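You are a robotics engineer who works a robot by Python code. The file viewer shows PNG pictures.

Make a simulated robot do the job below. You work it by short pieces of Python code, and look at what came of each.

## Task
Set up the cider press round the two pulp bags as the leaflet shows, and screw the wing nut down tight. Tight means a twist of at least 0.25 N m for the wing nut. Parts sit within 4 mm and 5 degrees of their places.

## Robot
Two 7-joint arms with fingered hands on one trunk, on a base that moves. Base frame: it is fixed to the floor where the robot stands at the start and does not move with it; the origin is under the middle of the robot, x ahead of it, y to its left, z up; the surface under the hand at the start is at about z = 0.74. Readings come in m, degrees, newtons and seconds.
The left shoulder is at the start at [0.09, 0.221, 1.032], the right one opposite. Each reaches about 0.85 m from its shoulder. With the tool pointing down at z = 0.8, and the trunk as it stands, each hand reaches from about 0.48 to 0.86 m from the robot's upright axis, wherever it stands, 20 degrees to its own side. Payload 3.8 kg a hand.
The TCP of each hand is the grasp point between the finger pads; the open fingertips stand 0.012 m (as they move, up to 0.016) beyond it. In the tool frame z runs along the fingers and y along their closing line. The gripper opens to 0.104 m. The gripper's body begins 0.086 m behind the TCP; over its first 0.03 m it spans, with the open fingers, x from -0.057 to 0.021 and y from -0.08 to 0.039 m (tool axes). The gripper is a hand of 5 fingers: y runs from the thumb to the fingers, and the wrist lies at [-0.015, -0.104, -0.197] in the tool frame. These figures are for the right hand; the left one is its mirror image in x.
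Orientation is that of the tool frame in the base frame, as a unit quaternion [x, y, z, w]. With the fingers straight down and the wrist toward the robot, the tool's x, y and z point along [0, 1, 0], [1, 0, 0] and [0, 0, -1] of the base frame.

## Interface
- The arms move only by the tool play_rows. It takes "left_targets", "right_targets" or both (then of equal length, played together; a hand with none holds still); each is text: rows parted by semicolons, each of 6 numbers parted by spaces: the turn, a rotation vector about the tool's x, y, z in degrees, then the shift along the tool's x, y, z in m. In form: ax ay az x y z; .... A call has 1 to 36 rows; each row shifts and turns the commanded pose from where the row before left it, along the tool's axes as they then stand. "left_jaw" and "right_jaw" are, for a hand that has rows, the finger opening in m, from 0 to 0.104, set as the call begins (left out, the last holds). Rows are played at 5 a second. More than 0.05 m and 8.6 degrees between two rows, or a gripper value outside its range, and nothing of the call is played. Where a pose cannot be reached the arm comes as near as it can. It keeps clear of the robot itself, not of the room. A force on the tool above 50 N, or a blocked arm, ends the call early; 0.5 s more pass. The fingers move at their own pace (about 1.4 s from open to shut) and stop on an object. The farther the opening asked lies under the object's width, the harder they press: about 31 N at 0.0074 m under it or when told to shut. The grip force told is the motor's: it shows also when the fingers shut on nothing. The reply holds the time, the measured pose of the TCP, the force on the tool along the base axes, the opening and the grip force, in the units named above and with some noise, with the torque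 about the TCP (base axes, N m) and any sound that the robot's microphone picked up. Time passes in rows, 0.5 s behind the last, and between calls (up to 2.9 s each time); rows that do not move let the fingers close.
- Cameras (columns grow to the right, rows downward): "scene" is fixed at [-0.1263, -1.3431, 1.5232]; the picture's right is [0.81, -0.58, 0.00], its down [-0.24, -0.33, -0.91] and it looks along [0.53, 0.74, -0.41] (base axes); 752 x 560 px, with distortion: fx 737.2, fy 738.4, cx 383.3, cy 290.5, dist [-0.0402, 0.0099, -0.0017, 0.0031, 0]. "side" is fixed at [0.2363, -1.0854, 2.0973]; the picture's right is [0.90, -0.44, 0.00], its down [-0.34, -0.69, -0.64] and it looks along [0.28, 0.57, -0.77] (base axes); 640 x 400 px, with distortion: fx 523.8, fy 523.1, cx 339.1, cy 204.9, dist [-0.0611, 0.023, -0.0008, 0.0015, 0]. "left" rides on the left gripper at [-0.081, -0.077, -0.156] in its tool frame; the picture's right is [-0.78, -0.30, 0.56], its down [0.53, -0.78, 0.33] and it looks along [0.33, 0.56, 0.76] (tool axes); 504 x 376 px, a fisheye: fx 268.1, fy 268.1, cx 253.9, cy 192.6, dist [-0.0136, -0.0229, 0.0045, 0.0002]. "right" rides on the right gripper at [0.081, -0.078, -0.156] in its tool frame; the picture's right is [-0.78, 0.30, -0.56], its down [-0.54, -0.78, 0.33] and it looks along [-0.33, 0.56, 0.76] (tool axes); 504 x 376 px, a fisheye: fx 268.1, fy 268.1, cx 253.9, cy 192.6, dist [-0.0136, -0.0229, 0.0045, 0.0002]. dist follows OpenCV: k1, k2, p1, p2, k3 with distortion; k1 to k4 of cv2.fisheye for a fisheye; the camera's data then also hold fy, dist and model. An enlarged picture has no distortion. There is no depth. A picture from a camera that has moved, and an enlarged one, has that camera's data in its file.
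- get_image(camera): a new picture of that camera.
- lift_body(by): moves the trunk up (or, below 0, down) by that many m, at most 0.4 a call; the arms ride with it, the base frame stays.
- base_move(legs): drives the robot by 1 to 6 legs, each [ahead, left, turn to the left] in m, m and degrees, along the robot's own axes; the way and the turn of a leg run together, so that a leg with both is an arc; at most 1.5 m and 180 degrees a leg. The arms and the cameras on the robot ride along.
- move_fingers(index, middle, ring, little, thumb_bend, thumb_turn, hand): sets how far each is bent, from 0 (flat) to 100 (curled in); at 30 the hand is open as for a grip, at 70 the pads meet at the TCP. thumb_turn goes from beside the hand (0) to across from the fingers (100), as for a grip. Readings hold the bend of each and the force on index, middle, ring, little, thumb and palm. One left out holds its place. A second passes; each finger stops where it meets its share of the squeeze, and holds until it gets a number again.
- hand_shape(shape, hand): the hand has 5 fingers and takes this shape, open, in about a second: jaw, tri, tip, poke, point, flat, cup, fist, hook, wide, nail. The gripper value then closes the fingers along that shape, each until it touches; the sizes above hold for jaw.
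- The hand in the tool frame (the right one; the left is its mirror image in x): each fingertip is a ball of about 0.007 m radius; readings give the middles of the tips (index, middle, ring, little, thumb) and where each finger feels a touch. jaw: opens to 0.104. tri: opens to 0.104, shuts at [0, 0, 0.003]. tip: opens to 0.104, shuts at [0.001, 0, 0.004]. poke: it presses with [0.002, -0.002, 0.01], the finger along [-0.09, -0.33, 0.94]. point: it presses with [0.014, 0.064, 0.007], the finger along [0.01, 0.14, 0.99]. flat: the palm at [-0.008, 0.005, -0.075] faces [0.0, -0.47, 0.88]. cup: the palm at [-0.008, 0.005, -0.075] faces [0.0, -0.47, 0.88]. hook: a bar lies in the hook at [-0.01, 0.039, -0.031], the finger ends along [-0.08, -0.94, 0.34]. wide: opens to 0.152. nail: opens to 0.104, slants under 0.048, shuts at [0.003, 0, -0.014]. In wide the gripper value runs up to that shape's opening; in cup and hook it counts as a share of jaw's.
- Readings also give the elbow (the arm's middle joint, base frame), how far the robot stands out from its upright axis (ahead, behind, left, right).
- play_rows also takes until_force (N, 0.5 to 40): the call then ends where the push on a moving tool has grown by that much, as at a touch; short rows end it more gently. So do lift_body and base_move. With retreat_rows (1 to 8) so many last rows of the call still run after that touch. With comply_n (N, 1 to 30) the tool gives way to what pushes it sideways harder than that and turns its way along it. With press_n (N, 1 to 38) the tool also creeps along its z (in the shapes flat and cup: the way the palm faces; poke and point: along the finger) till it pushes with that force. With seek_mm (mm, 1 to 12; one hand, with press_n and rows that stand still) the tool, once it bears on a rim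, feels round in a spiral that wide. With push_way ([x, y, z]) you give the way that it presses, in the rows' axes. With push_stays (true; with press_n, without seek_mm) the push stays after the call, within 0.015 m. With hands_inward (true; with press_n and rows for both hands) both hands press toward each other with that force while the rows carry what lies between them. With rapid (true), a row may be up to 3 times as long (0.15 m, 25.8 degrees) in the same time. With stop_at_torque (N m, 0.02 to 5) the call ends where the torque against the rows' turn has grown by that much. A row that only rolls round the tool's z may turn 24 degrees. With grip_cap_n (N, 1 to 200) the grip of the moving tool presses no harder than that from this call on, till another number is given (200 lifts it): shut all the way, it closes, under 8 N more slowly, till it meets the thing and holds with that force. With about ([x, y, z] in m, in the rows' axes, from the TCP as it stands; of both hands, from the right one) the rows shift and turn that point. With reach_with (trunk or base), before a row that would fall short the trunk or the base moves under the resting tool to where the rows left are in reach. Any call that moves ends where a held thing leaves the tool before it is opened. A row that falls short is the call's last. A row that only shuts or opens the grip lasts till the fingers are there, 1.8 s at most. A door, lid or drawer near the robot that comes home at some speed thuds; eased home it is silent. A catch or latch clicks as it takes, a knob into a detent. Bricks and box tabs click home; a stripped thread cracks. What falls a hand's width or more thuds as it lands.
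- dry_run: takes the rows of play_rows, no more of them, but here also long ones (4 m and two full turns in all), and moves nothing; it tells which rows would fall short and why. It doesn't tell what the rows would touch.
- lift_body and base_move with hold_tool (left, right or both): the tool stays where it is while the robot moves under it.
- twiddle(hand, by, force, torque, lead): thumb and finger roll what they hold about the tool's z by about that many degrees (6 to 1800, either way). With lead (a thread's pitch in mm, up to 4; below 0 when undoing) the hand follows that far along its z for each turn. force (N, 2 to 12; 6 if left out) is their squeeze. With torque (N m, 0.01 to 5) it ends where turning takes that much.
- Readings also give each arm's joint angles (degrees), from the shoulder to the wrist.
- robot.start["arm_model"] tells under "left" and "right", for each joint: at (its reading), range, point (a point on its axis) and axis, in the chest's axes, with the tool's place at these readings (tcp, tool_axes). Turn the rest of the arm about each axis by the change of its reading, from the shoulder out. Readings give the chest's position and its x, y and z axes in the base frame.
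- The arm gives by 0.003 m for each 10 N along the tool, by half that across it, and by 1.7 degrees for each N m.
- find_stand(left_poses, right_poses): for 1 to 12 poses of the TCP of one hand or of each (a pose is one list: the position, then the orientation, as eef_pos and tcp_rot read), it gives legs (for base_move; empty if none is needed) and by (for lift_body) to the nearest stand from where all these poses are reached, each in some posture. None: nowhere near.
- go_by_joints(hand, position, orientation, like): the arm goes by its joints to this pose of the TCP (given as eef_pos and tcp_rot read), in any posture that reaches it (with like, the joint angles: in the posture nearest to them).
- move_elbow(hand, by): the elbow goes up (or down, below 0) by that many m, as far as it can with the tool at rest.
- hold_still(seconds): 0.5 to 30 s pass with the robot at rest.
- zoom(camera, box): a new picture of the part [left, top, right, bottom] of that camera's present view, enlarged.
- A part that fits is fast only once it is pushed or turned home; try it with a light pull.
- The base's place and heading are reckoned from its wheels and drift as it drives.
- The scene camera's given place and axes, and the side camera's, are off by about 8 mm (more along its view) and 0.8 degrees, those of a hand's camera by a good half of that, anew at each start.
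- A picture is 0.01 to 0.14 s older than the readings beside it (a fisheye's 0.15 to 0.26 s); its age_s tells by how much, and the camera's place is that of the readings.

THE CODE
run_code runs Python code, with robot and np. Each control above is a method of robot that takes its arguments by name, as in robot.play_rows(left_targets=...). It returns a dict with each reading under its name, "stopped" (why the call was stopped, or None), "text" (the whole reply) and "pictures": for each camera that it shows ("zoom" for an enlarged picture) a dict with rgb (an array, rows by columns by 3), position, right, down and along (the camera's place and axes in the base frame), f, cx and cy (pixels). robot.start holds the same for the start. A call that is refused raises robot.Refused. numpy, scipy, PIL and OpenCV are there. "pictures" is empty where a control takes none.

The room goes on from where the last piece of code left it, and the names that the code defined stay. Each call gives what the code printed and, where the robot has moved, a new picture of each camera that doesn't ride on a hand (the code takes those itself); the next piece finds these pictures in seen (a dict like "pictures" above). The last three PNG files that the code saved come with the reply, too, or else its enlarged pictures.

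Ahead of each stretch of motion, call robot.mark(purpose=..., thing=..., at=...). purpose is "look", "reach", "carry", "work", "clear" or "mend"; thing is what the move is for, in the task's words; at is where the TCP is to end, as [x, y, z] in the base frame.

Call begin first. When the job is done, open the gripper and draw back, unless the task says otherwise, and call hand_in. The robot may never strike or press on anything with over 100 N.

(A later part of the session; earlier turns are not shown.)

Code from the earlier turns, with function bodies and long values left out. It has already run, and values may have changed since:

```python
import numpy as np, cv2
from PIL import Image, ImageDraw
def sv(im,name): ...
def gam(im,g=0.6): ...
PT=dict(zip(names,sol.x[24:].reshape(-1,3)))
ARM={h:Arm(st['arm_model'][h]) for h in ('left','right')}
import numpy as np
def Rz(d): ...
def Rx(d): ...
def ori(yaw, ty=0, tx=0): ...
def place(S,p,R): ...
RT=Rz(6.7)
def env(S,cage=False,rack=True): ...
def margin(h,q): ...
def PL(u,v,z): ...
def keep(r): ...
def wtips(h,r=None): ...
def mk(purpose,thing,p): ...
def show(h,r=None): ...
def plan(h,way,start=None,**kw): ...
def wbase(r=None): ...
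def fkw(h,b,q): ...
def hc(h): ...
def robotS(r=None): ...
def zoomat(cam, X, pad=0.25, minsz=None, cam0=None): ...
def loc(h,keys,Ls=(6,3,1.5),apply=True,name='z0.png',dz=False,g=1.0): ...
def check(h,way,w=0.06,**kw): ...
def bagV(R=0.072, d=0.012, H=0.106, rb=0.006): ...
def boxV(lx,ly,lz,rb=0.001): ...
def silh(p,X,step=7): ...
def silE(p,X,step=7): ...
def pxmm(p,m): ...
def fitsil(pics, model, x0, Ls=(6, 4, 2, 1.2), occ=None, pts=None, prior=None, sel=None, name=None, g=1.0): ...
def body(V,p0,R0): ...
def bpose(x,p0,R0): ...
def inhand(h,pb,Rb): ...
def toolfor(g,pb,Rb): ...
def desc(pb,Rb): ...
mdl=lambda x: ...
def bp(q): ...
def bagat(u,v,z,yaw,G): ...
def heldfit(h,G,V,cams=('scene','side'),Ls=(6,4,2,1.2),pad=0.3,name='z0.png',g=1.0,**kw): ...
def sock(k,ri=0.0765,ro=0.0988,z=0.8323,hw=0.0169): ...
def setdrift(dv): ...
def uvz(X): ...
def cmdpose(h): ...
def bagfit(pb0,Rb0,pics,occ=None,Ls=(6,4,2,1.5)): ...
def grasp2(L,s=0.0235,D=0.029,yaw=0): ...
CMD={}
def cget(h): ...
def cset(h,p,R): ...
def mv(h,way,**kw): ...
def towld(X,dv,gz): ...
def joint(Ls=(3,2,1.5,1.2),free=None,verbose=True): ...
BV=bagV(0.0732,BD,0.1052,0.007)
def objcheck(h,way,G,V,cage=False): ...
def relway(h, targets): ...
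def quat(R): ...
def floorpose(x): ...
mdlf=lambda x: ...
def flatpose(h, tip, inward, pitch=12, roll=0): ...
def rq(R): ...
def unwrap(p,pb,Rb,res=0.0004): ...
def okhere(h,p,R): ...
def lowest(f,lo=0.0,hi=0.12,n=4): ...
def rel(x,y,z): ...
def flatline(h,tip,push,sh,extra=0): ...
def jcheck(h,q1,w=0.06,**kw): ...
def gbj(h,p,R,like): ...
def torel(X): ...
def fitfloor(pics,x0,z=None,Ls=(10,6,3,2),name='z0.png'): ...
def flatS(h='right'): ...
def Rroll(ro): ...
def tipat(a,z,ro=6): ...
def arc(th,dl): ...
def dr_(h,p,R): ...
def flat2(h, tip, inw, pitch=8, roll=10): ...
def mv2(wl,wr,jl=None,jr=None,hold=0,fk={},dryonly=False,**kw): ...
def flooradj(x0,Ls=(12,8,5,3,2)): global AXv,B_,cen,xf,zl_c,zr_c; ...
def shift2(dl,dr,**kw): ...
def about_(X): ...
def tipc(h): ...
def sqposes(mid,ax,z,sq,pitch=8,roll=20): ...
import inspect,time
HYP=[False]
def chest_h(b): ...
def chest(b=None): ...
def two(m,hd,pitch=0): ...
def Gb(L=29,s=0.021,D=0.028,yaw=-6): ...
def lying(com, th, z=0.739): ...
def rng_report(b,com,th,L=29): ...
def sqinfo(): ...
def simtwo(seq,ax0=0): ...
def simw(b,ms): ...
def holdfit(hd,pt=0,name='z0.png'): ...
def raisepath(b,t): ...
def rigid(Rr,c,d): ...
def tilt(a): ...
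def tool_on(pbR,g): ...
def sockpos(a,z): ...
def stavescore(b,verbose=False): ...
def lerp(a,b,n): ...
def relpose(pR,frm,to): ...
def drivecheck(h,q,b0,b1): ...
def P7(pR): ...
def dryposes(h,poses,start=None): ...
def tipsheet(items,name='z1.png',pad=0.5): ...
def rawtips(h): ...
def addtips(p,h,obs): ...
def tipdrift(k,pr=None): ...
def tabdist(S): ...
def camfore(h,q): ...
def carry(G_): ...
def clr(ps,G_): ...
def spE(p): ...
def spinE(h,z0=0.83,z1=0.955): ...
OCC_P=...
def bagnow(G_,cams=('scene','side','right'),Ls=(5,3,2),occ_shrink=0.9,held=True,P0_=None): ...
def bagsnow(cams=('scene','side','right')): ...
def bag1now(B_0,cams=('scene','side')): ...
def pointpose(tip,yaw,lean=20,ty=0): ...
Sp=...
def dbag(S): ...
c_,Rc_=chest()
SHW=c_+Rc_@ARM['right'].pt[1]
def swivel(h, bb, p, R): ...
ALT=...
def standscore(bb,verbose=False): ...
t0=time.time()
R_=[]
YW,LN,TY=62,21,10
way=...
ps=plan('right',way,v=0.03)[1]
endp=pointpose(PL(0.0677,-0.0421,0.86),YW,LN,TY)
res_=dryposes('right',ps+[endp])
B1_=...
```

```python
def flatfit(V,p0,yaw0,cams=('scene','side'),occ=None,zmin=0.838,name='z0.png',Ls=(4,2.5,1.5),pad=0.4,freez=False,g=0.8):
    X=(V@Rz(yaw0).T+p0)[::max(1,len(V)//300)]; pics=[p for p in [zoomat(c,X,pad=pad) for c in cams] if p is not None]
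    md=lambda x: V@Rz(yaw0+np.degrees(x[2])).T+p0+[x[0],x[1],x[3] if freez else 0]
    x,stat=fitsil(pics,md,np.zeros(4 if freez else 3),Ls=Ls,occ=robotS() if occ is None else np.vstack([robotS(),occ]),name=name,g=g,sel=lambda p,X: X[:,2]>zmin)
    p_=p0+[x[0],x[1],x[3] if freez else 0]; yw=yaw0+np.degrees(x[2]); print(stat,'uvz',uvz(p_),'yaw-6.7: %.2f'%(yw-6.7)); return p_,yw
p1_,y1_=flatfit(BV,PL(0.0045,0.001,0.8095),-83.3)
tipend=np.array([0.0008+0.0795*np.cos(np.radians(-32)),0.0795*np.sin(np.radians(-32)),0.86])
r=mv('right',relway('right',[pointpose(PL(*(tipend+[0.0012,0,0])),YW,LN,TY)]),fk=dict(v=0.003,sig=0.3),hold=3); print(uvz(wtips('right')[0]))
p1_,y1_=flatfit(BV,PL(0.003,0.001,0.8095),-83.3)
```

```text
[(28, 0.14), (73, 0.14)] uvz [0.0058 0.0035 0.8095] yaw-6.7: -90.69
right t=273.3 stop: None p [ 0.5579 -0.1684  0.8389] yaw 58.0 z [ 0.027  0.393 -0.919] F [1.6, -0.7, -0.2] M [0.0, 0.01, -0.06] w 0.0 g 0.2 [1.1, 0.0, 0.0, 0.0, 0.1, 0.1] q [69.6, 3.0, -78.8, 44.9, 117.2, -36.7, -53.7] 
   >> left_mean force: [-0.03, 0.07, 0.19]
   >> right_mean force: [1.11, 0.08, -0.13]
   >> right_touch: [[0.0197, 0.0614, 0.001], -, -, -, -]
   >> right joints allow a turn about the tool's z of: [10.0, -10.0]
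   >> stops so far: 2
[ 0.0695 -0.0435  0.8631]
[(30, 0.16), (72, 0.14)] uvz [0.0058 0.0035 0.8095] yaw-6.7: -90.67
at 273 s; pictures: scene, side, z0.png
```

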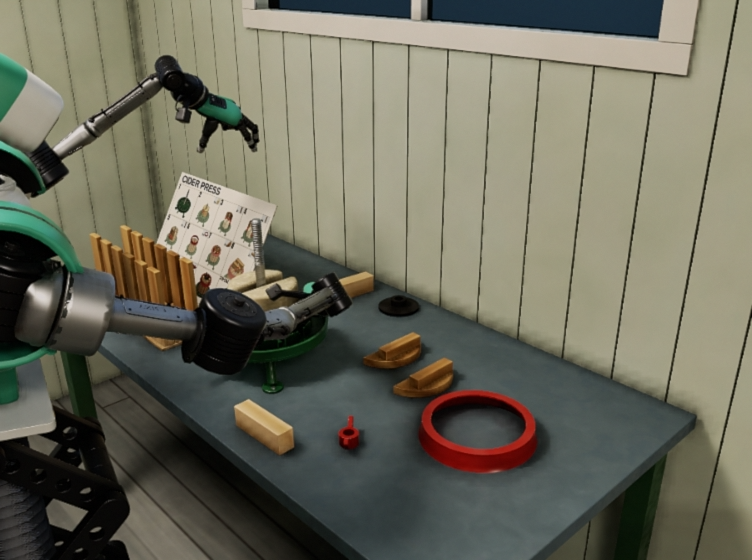

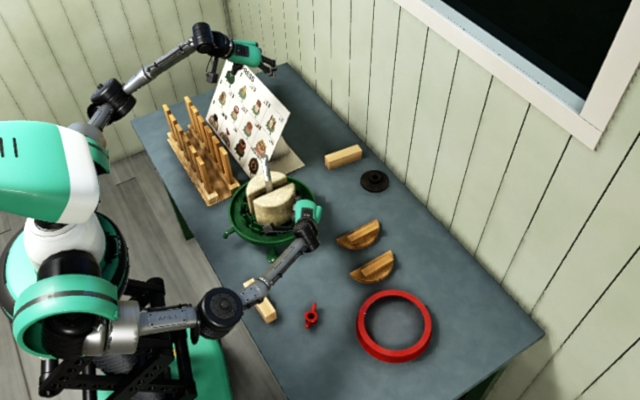

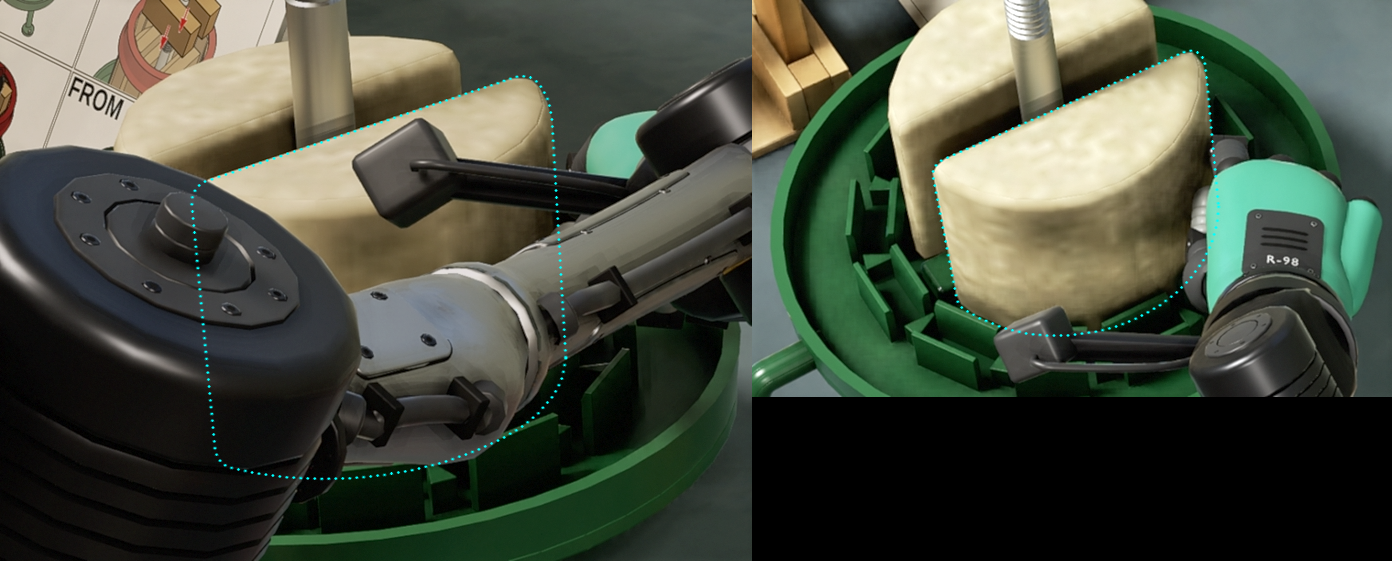

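```python
p_,R_=cget('right'); r=mv('right',[(p_+RT@(0.0062*np.array([-0.98,-0.2,0])),R_)],fk=dict(v=0.002,sig=0.3),hold=2); print(uvz(wtips('right')[0]),r['right_fingertips'][0])
p1_,y1_=flatfit(BV,PL(0.003,0.003,0.8095),-83.3)
```

```text
right t=274.9 stop: None p [ 0.5522 -0.1696  0.8373] yaw 57.7 z [ 0.028  0.391 -0.92 ] F [2.0, -0.4, 0.8] M [0.04, 0.03, -0.12] w 0.0961 g 0.1 [2.2, 0.1, 0.0, 0.1, 0.0, 0.0] q [69.4, 4.9, -79.6, 48.3, 116.3, -35.5, -51.7] 
   >> left_mean force: [-0.41, 0.07, 0.04]
   >> right_mean force: [2.41, 0.02, 0.04]
   >> right_touch: [[0.0187, 0.0615, 0.0004], -, -, -, -]
   >> right joints allow a turn about the tool's z of: [10.0, -20.0]
   >> stops so far: 2
[ 0.0636 -0.0437  0.8621] [0.0146, 0.0632, 0.0]
[(30, 0.12), (67, 0.13)] uvz [0.0009 0.0034 0.8095] yaw-6.7: -90.96
at 275 s; pictures: scene, side, z0.png
```

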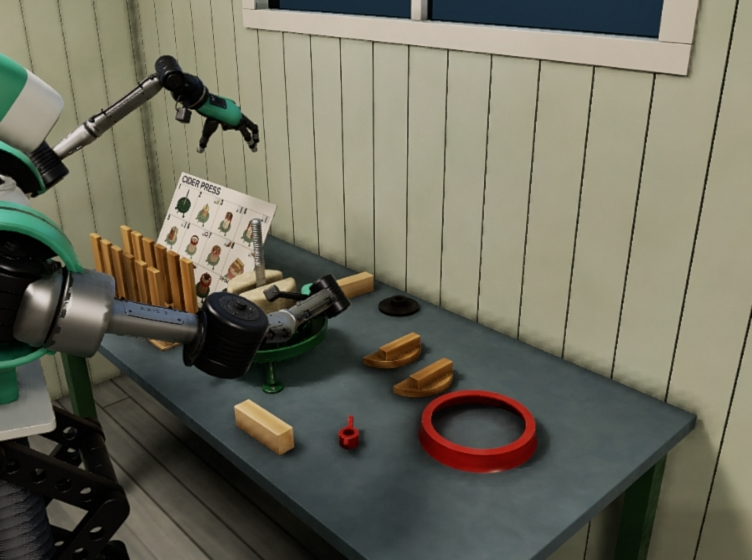

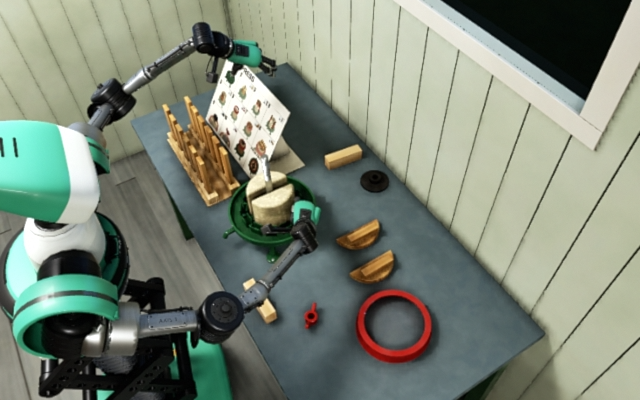

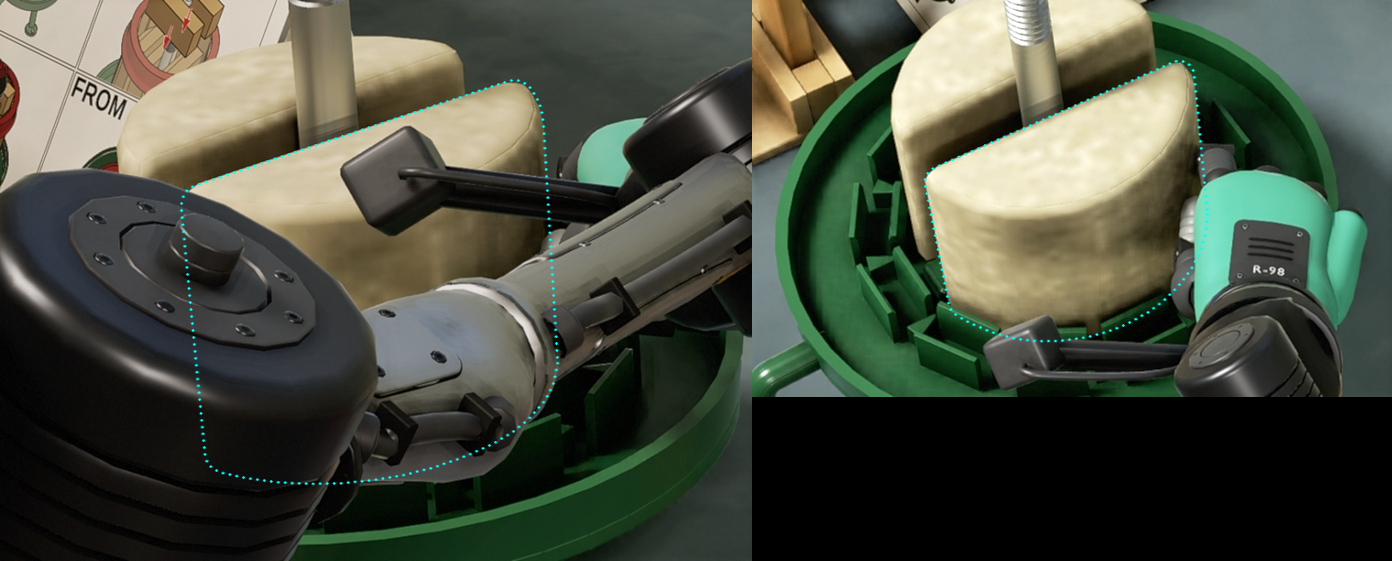

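```python
p_,R_=cget('right')
way=[(p_+RT@[0.012,-0.014,0.004],R_),pointpose(PL(0.04,-0.17,0.90),50,18,6),(np.array([0.31,-0.47,0.87]),ori(10))]
ps=plan('right',way,v=0.04)[1]; print([round(float(dbag(place(Sp,*p_)).min()),3) for p_ in ps]); res_=dryposes('right',ps); print(res_)
if 'every row' in res_[1][0]:
    mk('clear','first pulp bag',way[-1][0]); r=mv('right',way,fk=dict(v=0.04))
    p1_,y1_=flatfit(BV,PL(0.001,0.003,0.8095),-83.3); p1z,_=flatfit(BV,PL(0.001,0.003,0.8095),-83.3,freez=True)
    p2_,y2_=flatfit(BV,PL(0.002,0.0,0.8095),99,occ=OCC_P,name='z1.png'); p2z,_=flatfit(BV,PL(0.002,0.0,0.8095),99,occ=OCC_P,name='z1.png',freez=True)
    pl_=hc('left'); pr_=hc('right'); im=np.hstack([pl_['rgb'],pr_['rgb']]); Image.fromarray(im).resize((im.shape[1]*3//2,im.shape[0]*3//2)).save('z2.png')
```

```text
[0.004, 0.025, 0.051, 0.078, 0.102, 0.124, 0.15, 0.178, 0.208, 0.239, 0.274, 0.306, 0.318]
(13, ['every row is in reach'])
right t=278.0 stop: None p [ 0.3101 -0.4699  0.8699] yaw 10.3 z [ 0.009  0.001 -1.   ] F [-0.8, 1.4, 0.4] M [0.02, -0.04, 0.0] w 0.0961 g 0.0 [0.0, 0.1, 0.0, 0.0, 0.0, 0.0] q [86.9, 77.5, -107.4, 140.4, 34.0, -53.6, 63.5] 
   >> right joints allow a turn about the tool's z of: [110.0, -230.0]
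   >> stops so far: 2
[(85, 0.18), (72, 0.14)] uvz [0.0009 0.0034 0.8095] yaw-6.7: -91.01
[(85, 0.08), (73, 0.1)] uvz [0.0007 0.003  0.8098] yaw-6.7: -91.01
[(54, 0.45), (62, 0.16)] uvz [0.0032 0.0004 0.8095] yaw-6.7: 92.52
[(54, 0.29), (62, 0.18)] uvz [ 0.0028 -0.0005  0.8103] yaw-6.7: 92.54
at 278 s; pictures: scene, side, z0.png, z1.png, z2.png
```

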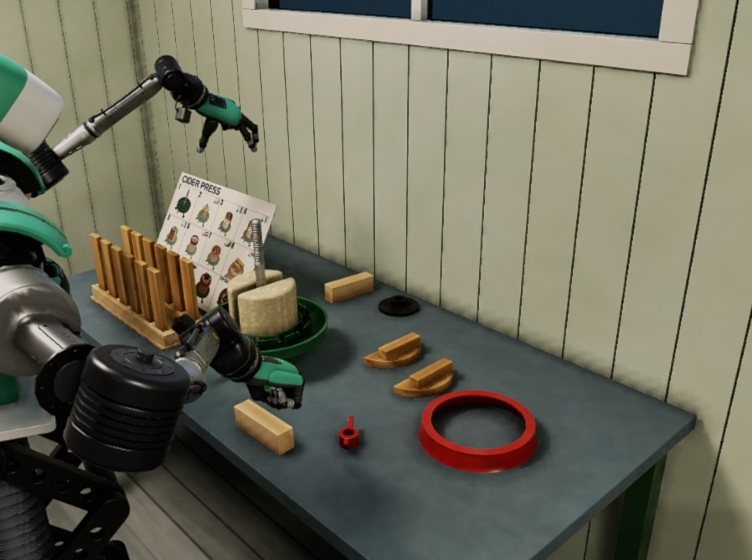

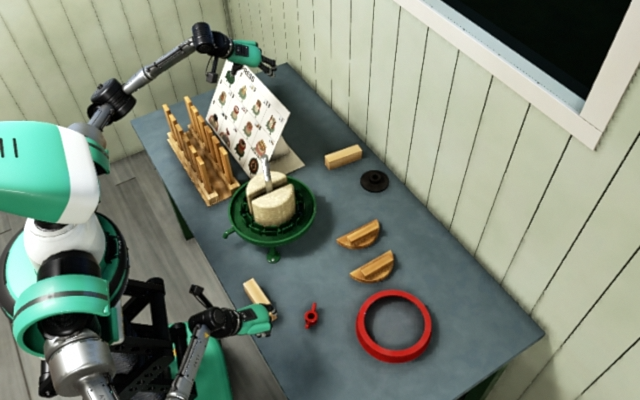

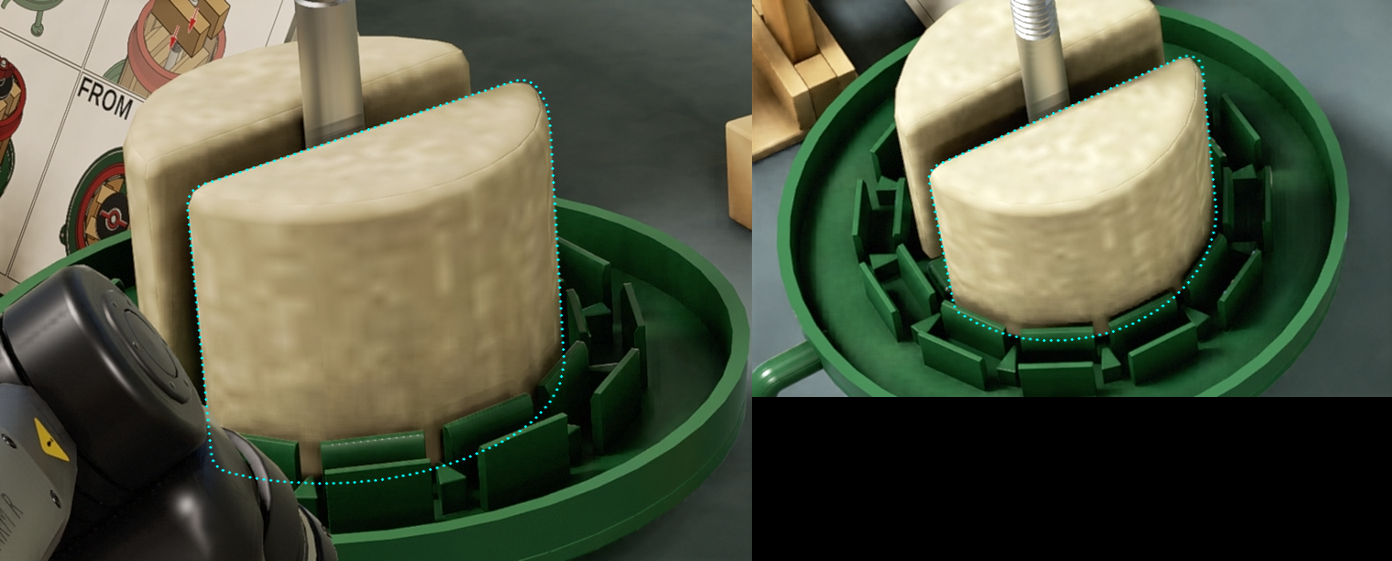

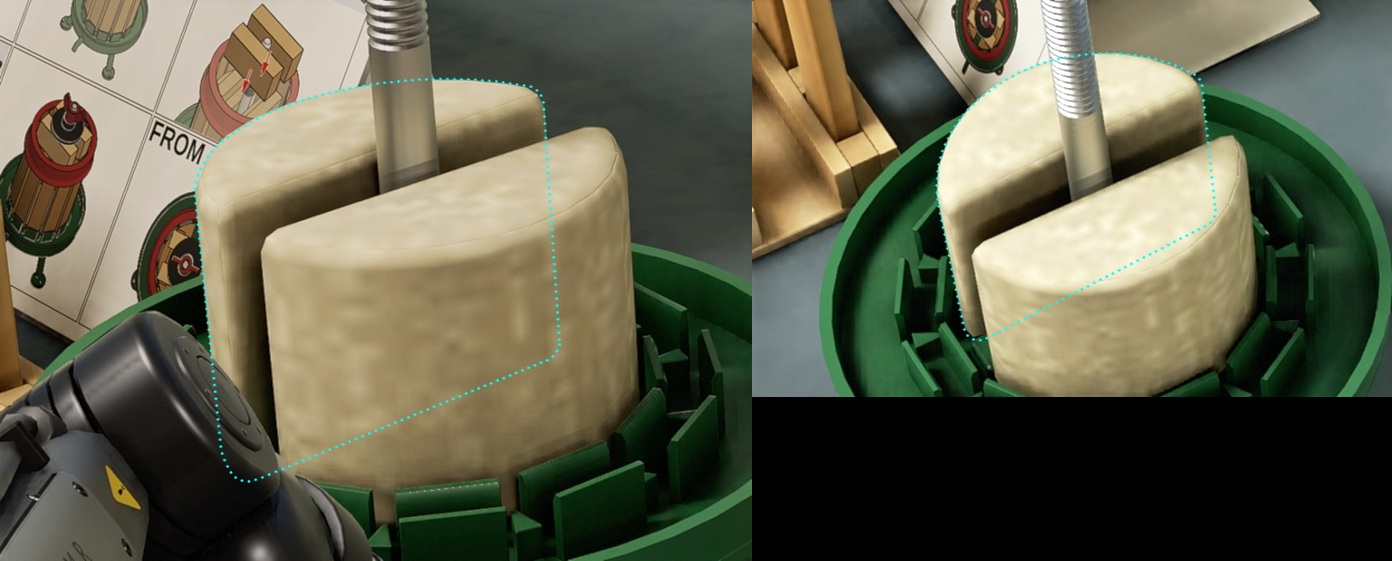

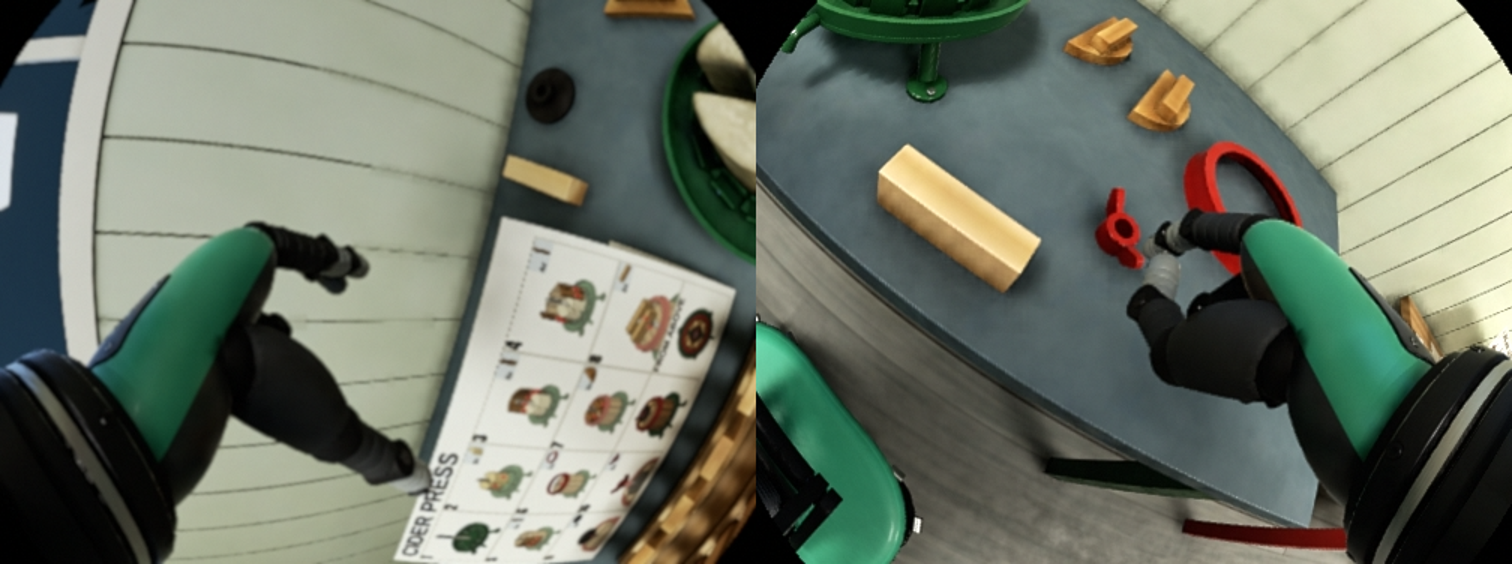

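```python
BAG1=(p1z.copy(),Rz(y1_)); BAG2=(p2z.copy(),Rz(y2_))
mk('reach','stave',np.r_[PT['F0'][:2],0.96])
r=keep(robot.lift_body(by=0.18)); CMD['left']=CMD['right']=None; LIFT=0.44; show('left'); show('right'); print(r['trunk travel left (down, up)'],r['chest position'],r['chest axes'],r['left_fingertips'])
b=np.r_[wbase(),0.44]
preF=(np.r_[PT['F0'][:2],0.955],ori(6.7))
parkR=(rel(0.25,-0.36,0.74),ori(b[2]+10,0)@Rx(-25))
wl=[(np.array([0.47,0.15,1.12]),ori(4,6)),preF]; wr=[(rel(0.30,-0.3,0.95),ori(b[2]+15)@Rx(-10)),parkR]
check('left',wl,rack=False); check('right',wr); t=mv2(wl,wr,dryonly=True)
print(parkR[0])
```

```text
left t=280.7 stop: None p [0.5719 0.1789 1.32  ] yaw -22.9 z [ 0.193  0.457 -0.868] F [0.5, 0.0, 0.5] M [-0.01, -0.01, 0.0] w 0.1024 g 0.0 [0.0, 0.1, 0.0, 0.1, 0.0, 0.0] q [58.1, 59.8, -21.5, 87.3, 47.8, -85.3, -21.1] 
   >> stops so far: 2
right t=280.7 stop: None p [ 0.3107 -0.4703  1.0489] yaw 10.3 z [ 0.002 -0.001 -1.   ] F [0.0, 0.3, -0.4] M [-0.02, -0.04, -0.04] w 0.0961 g 0.1 [0.0, 0.0, 0.0, 0.1, 0.0, 0.0] q [46.1, 72.9, -69.4, 134.4, 37.1, -57.6, 52.7] 
   >> stops so far: 2
[-0.441, 0.015] [-0.0701, -0.2393, 1.3694] [[0.9926, -0.1213, -0.0017], [0.1213, 0.9926, -0.0001], [0.0017, -0.0001, 1.0]] [[-0.0097, 0.0578, 0.0037], [0.0078, 0.0593, 0.0044], [0.0249, -0.0067, -0.0554], [0.0357, -0.008, -0.0605], [-0.0001, -0.0594, 0.0017]]
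arm err 0.000 marg 33 clear spindle 0.242 @11/12 end [-20.  65.  -0. 107.  36. -47.  42.] [0.02 0.24 1.24]
hand {'spindle': 0.167, 'base': 0.133, 'leaflet': 0.126, 'wall': 0.308, 'table': 0.204} 12 rows
arm err 0.000 marg 8 clear table 0.316 @11/12 end [  6.  60. -88.  74. -91. -52. 164.] [-0.07 -0.7   1.2 ]
hand {'spindle': 0.405, 'base': 0.344, 'leaflet': 0.631, 'rack': 0.576, 'wall': 0.653, 'table': 0.107} 12 rows
12 ['every row is in reach', 'left fingertips at the last pose, as now bent (base frame): [[0.478, 0.139, 0.953], [0.477, 0.156, 0.952], [0.409, 0.165, 1.011], [0.407, 0.176, 1.017], [0.36, 0.133, 0.954]]']
[ 0.1605 -0.6361  0.74  ]
at 281 s; pictures: scene, side
```

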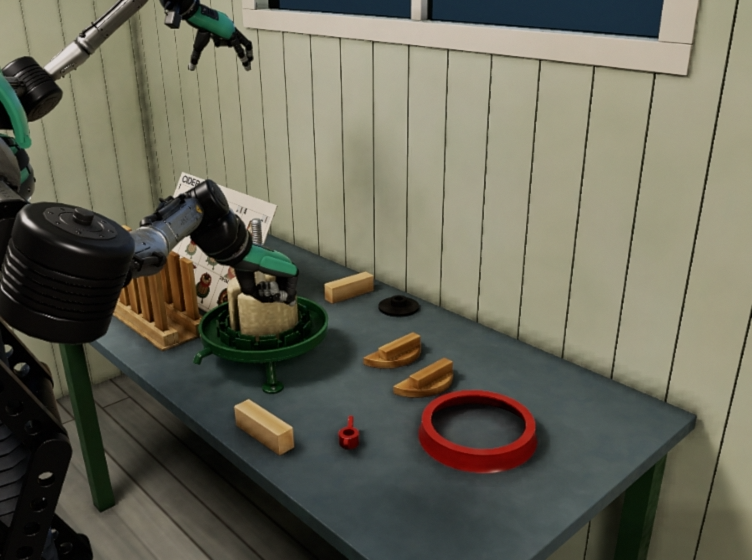

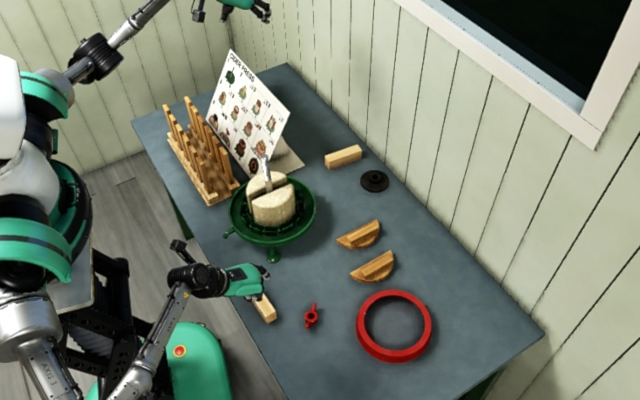

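```python
parkR=(rel(0.36,-0.35,0.80),ori(b[2]+10))
wr=[(rel(0.37,-0.27,0.93),ori(b[2]+14)),parkR]; check('right',wr); t=mv2(wl,wr,dryonly=True)
if 'every row' in t:
    r=mv2(wl,wr,jl=0.04,jr=None,fk=dict(v=0.04)); print(r['left_fingertips'])
    pl_=hc('left'); Image.fromarray(pl_['rgb']).resize((1008,752)).save('z0.png')
    o2=tipsheet([('side','left',[0,1,4]),('scene','left',[0,1,4])],pad=1.2,name='z2.png')
```

```text
arm err 0.000 marg 21 clear table 0.257 @9/10 end [ 17.  68. -69.  91.   4. -17.  71.] [-0.04 -0.73  1.24]
hand {'spindle': 0.402, 'base': 0.34, 'leaflet': 0.627, 'rack': 0.575, 'wall': 0.647, 'table': 0.05} 10 rows
12 ['every row is in reach', 'left fingertips at the last pose, as now bent (base frame): [[0.478, 0.139, 0.953], [0.477, 0.156, 0.952], [0.409, 0.165, 1.011], [0.407, 0.176, 1.017], [0.36, 0.133, 0.954]]']
left t=283.7 stop: None p [0.4236 0.1314 0.9556] yaw 6.8 z [ 0.001  0.002 -1.   ] F [0.3, 0.1, 0.1] M [0.0, -0.03, 0.01] w 0.0403 g 0.0 [0.0, 0.0, 0.1, 0.1, 0.0, 0.0] q [-19.6, 52.5, 6.5, 106.7, 33.7, -52.5, 30.4] 
   >> left joints allow a turn about the tool's z of: [180.0, -200.0]
   >> right joints allow a turn about the tool's z of: [200.0, -300.0]
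   >> stops so far: 2
right t=283.7 stop: None p [ 0.27   -0.6416  0.8003] yaw 2.3 z [ 0.003  0.    -1.   ] F [0.0, -0.2, -0.1] M [0.01, -0.01, 0.0] w 0.0961 g 0.1 [0.0, 0.1, 0.0, 0.0, 0.0, 0.1] q [18.4, 67.8, -70.5, 91.3, 2.0, -16.4, 72.9] 
   >> left joints allow a turn about the tool's z of: [180.0, -200.0]
   >> right joints allow a turn about the tool's z of: [200.0, -300.0]
   >> stops so far: 2
[[-0.0092, 0.0268, 0.0041], [0.0092, 0.0271, 0.0045], [0.0249, -0.0067, -0.0554], [0.0357, -0.008, -0.0605], [0.0002, -0.0282, 0.0035]]
side left (397, 640, 3) [[380.0, 194.0], [364.0, 171.0], [261.0, 226.0]] px/mm 2.2228622926195842
scene left (561, 752, 3) [[461.0, 267.0], [432.0, 254.0], [291.0, 301.0]] px/mm 3.2072554332801837
at 284 s; pictures: scene, side, z0.png, z2.png
```

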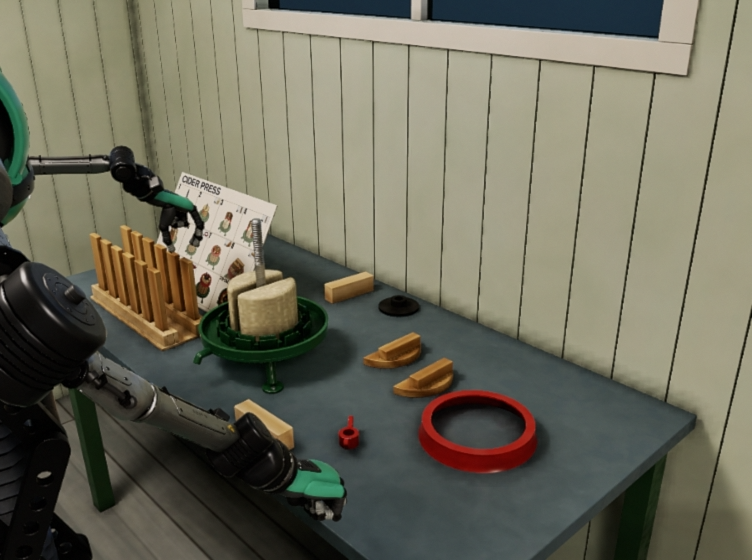

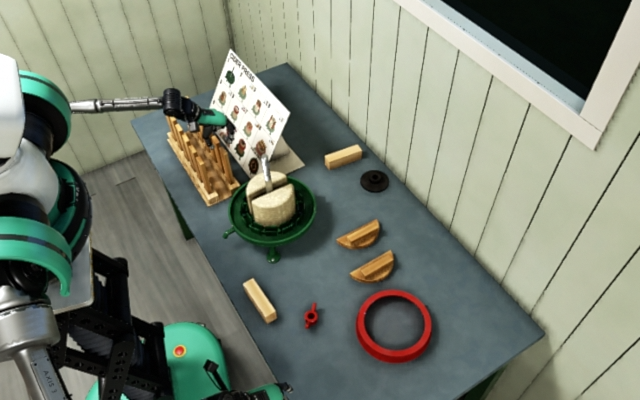

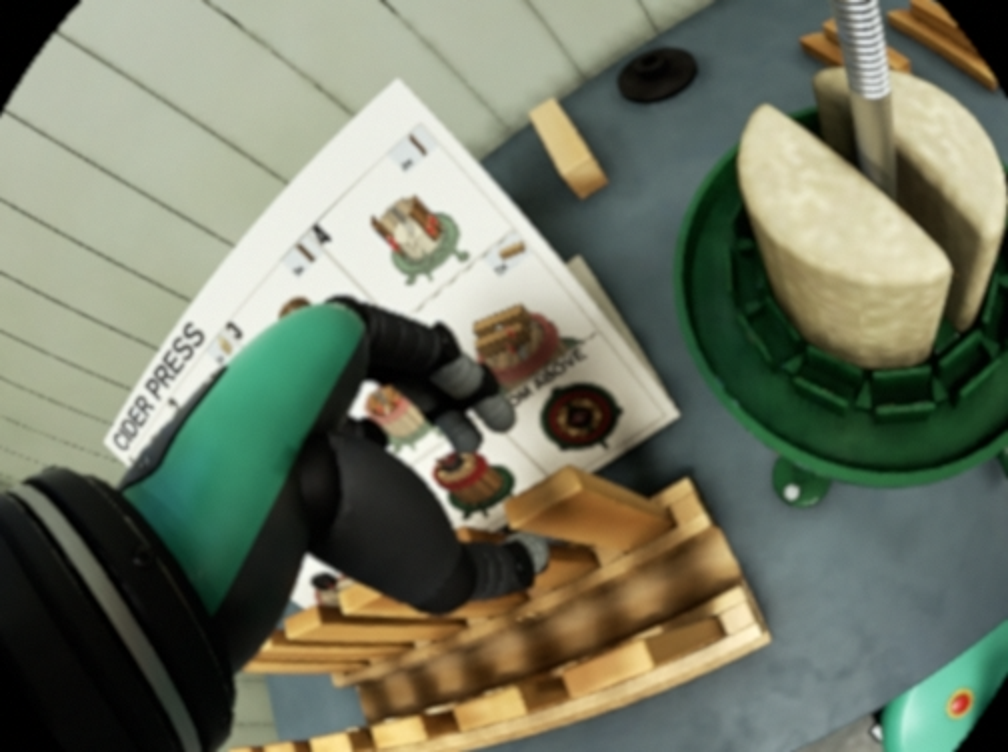

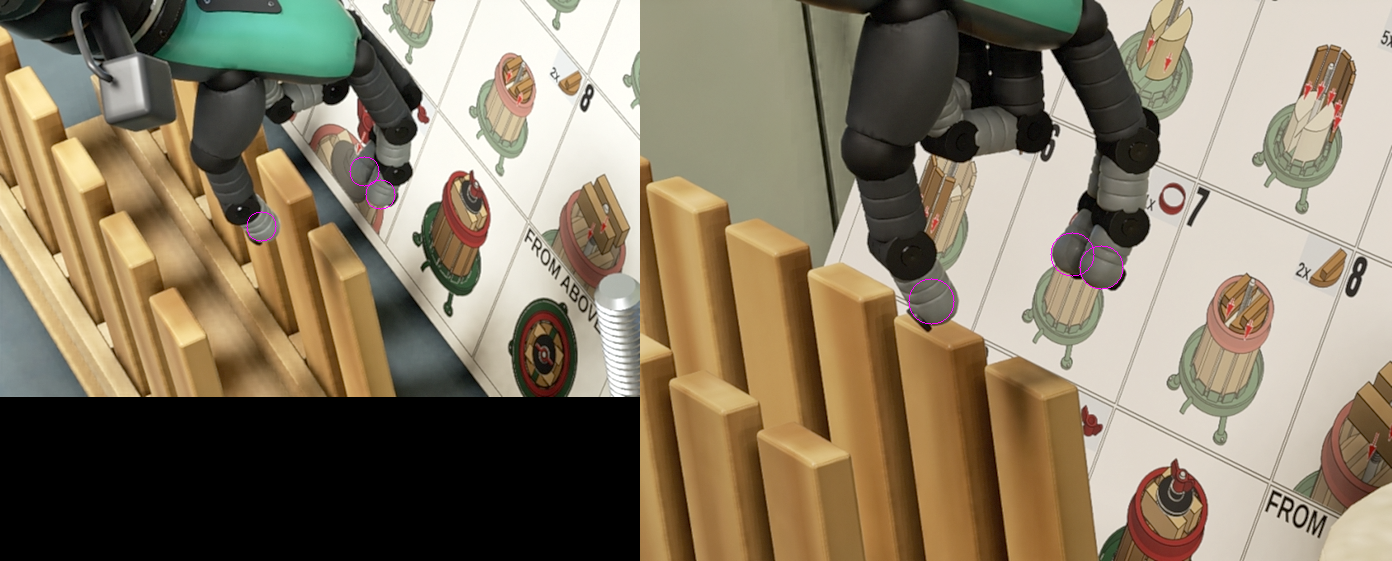

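```python
def staveV(w=0.038,t=0.014,H=0.172,c=0.001):
    o=[]
    for sx in (-1,1):
        for sy in (-1,1):
            for z0,sz in ((0,1),(-H,-1)):
                o+=[[sx*t/2,sy*(w/2-c),z0-sz*c],[sx*(t/2-c),sy*w/2,z0-sz*c],[sx*(t/2-c),sy*(w/2-c),z0]]
    return np.array(o)
P0_=np.r_[PT['F0'][:2],0.917]; R0_=Rz(6.7); X=staveV()@R0_.T+P0_
pics=[zoomat(c,X,pad=0.15) for c in ('scene','side','left')]
md=lambda x: (lambda pr: staveV(0.038+x[6],0.014+x[7])@pr[1].T+pr[0])(bpose(x[:6],P0_,R0_))
x,stat=fitsil(pics,md,np.zeros(8),Ls=(3,2,1.2),occ=robotS(),name='z0.png',g=0.9,sel=lambda p,X: X[:,2]>0.785); print(stat,np.round(x[:3]*1e3,1),np.degrees(x[3:6]),x[6:]*1e3)
p=zoomat('left',np.array([PL(-0.1,0.0,0.83),PL(-0.04,0.1,0.82),PL(-0.07,0.07,0.81)]),pad=0.1); sv(cv2.resize(gam(p['rgb'],0.55),None,fx=1.6,fy=1.6,interpolation=cv2.INTER_CUBIC),'z1.png')
```

```text
[(113, 0.08), (68, 0.1), (82, 0.14)] [0.9 2.5 0.2] [-0.4169  0.1921 -2.0433] [-1.7405  1.2998]
at 284 s; pictures: z0.png, z1.png
```

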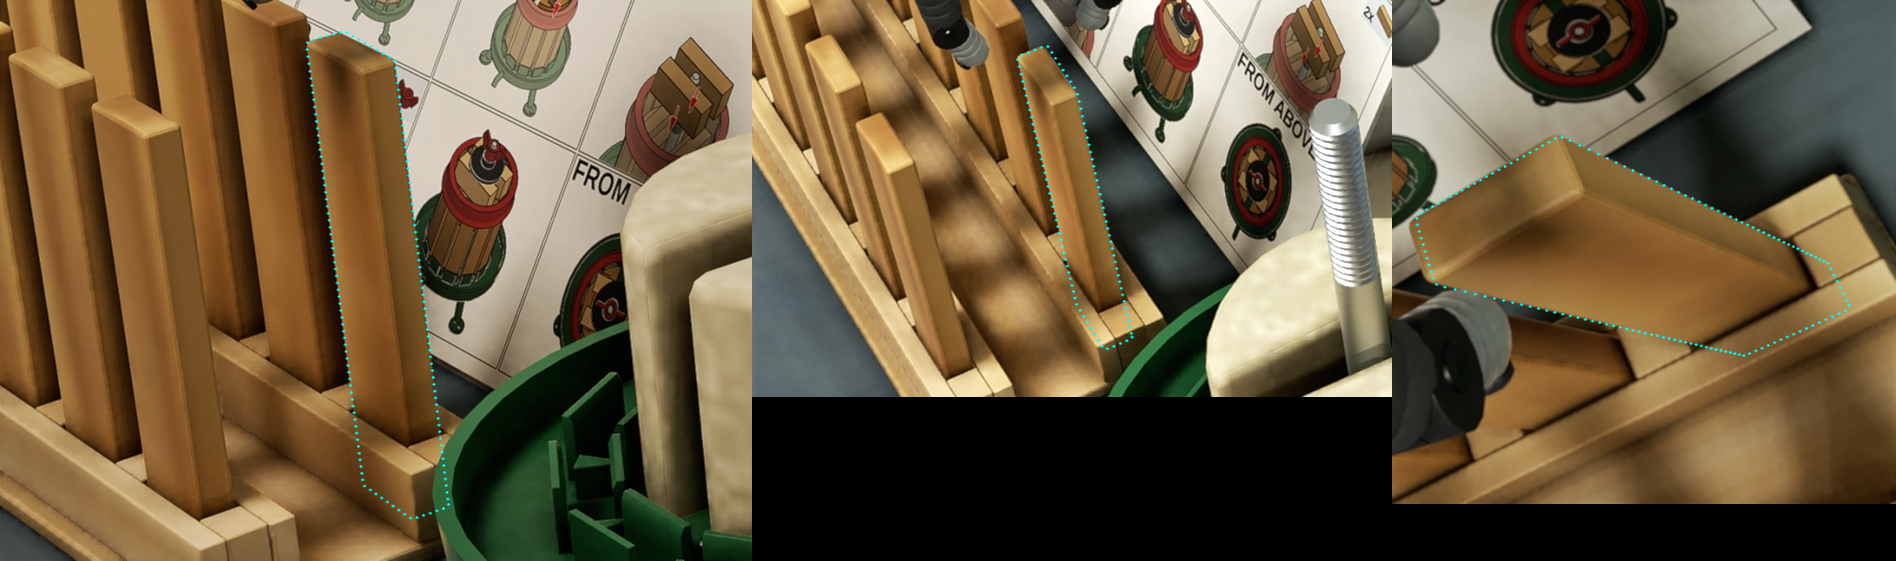

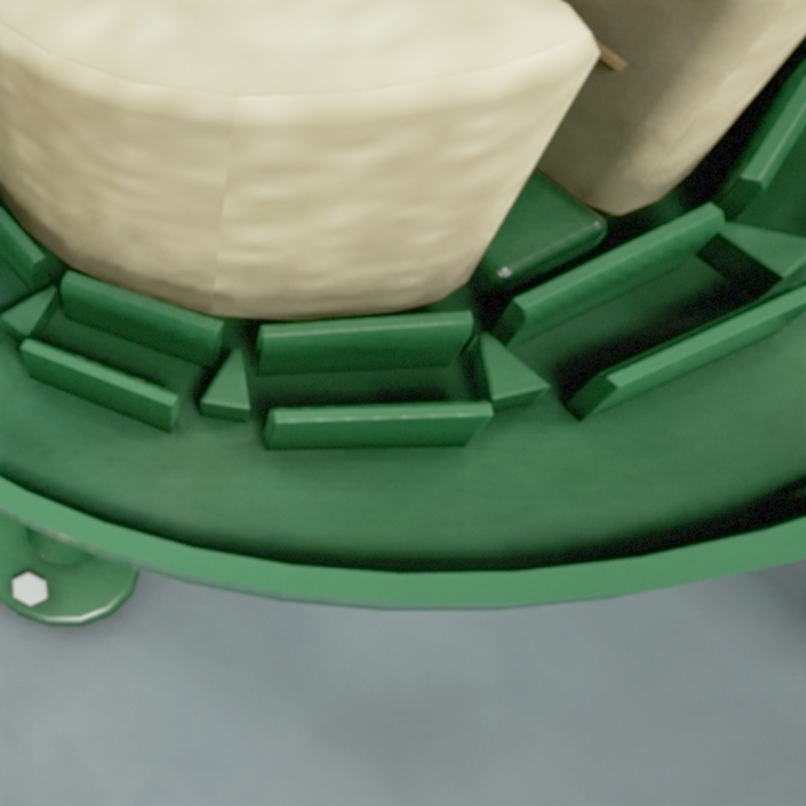

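```python
addtips(o2[0],'left',{4:(262,227),0:(381,195)}); addtips(o2[1],'left',{4:(291,302),0:(461,268)})
Es=np.vstack([sock(k) for k in (3,4,5,6)]); xx=loc('left',[Es,spinE('left',0.92),'A','washer'],Ls=(3,2,1.2),apply=False,name='z1.png',g=0.6)
joint(Ls=(2,1.2),verbose=False)
P0_=np.r_[PT['F0'][:2],0.917]; X=staveV()@R0_.T+P0_
pics=[zoomat(c,X,pad=0.15) for c in ('scene','side','left')]
for fixyaw in (0,1):
    x,stat=fitsil(pics,md,np.zeros(8),Ls=(3,2,1.2),occ=robotS(),name='z0.png',g=0.9,sel=lambda p,X: X[:,2]>0.785,prior=lambda x: x[5:6]*1e4*fixyaw); print(stat,np.round(x[:3]*1e3,1),np.degrees(x[3:6]),x[6:]*1e3)
print({k:np.round(uvz(PT[k]),4).tolist() for k in PT if k[0] in 'FN' and len(k)==2})
```

```text
drift mm [-0.7  -2.07] deg 0.009 [] (194, 0.33750701853459664, 0.7319587628865979)
left [ 0.3866  0.3431 -0.0039] [ 2.3171  0.2905 -7.0049]
right [-0.0095 -0.2583 -0.1331] [-1.789   1.6467 -0.6734]
gz -0.97 [0.0237 0.0505] {0: ([0.8, 2.3], 0.064), 1: ([3.6, 6.7], -0.454), 2: ([-2.1, 10.3], 0.176), 3: ([-5.4, 5.8], 0.456), 4: ([-5.4, 5.8], 0.456), 5: ([-0.4, -8.2], 0.456), 6: ([4.6, -3.0], -0.736)}
[(113, 0.07), (67, 0.08), (82, 0.1)] [0.8 2.3 0.3] [-0.3359  0.1886 -0.8265] [-0.7613  0.3238]
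[(113, 0.08), (68, 0.11), (82, 0.12)] [0.9 2.3 0.5] [-0.4014  0.2371 -0.    ] [-0.8204 -0.0509]
{'F0': [-0.0514, 0.2176, 0.9171], 'N0': [-0.1307, 0.2196, 0.9168], 'F1': [-0.0515, 0.2764, 0.9173], 'N1': [-0.1305, 0.2791, 0.917], 'F2': [-0.0509, 0.3371, 0.9172], 'N2': [-0.1303, 0.3399, 0.917], 'F3': [-0.0502, 0.3988, 0.917], 'N3': [-0.1308, 0.3986, 0.917], 'F4': [-0.0509, 0.4581, 0.917], 'N4': [-0.1309, 0.4584, 0.9171], 'F5': [-0.0507, 0.5191, 0.917], 'N5': [-0.1304, 0.5187, 0.9171]}
at 284 s; pictures: z1.png, z0.png
```

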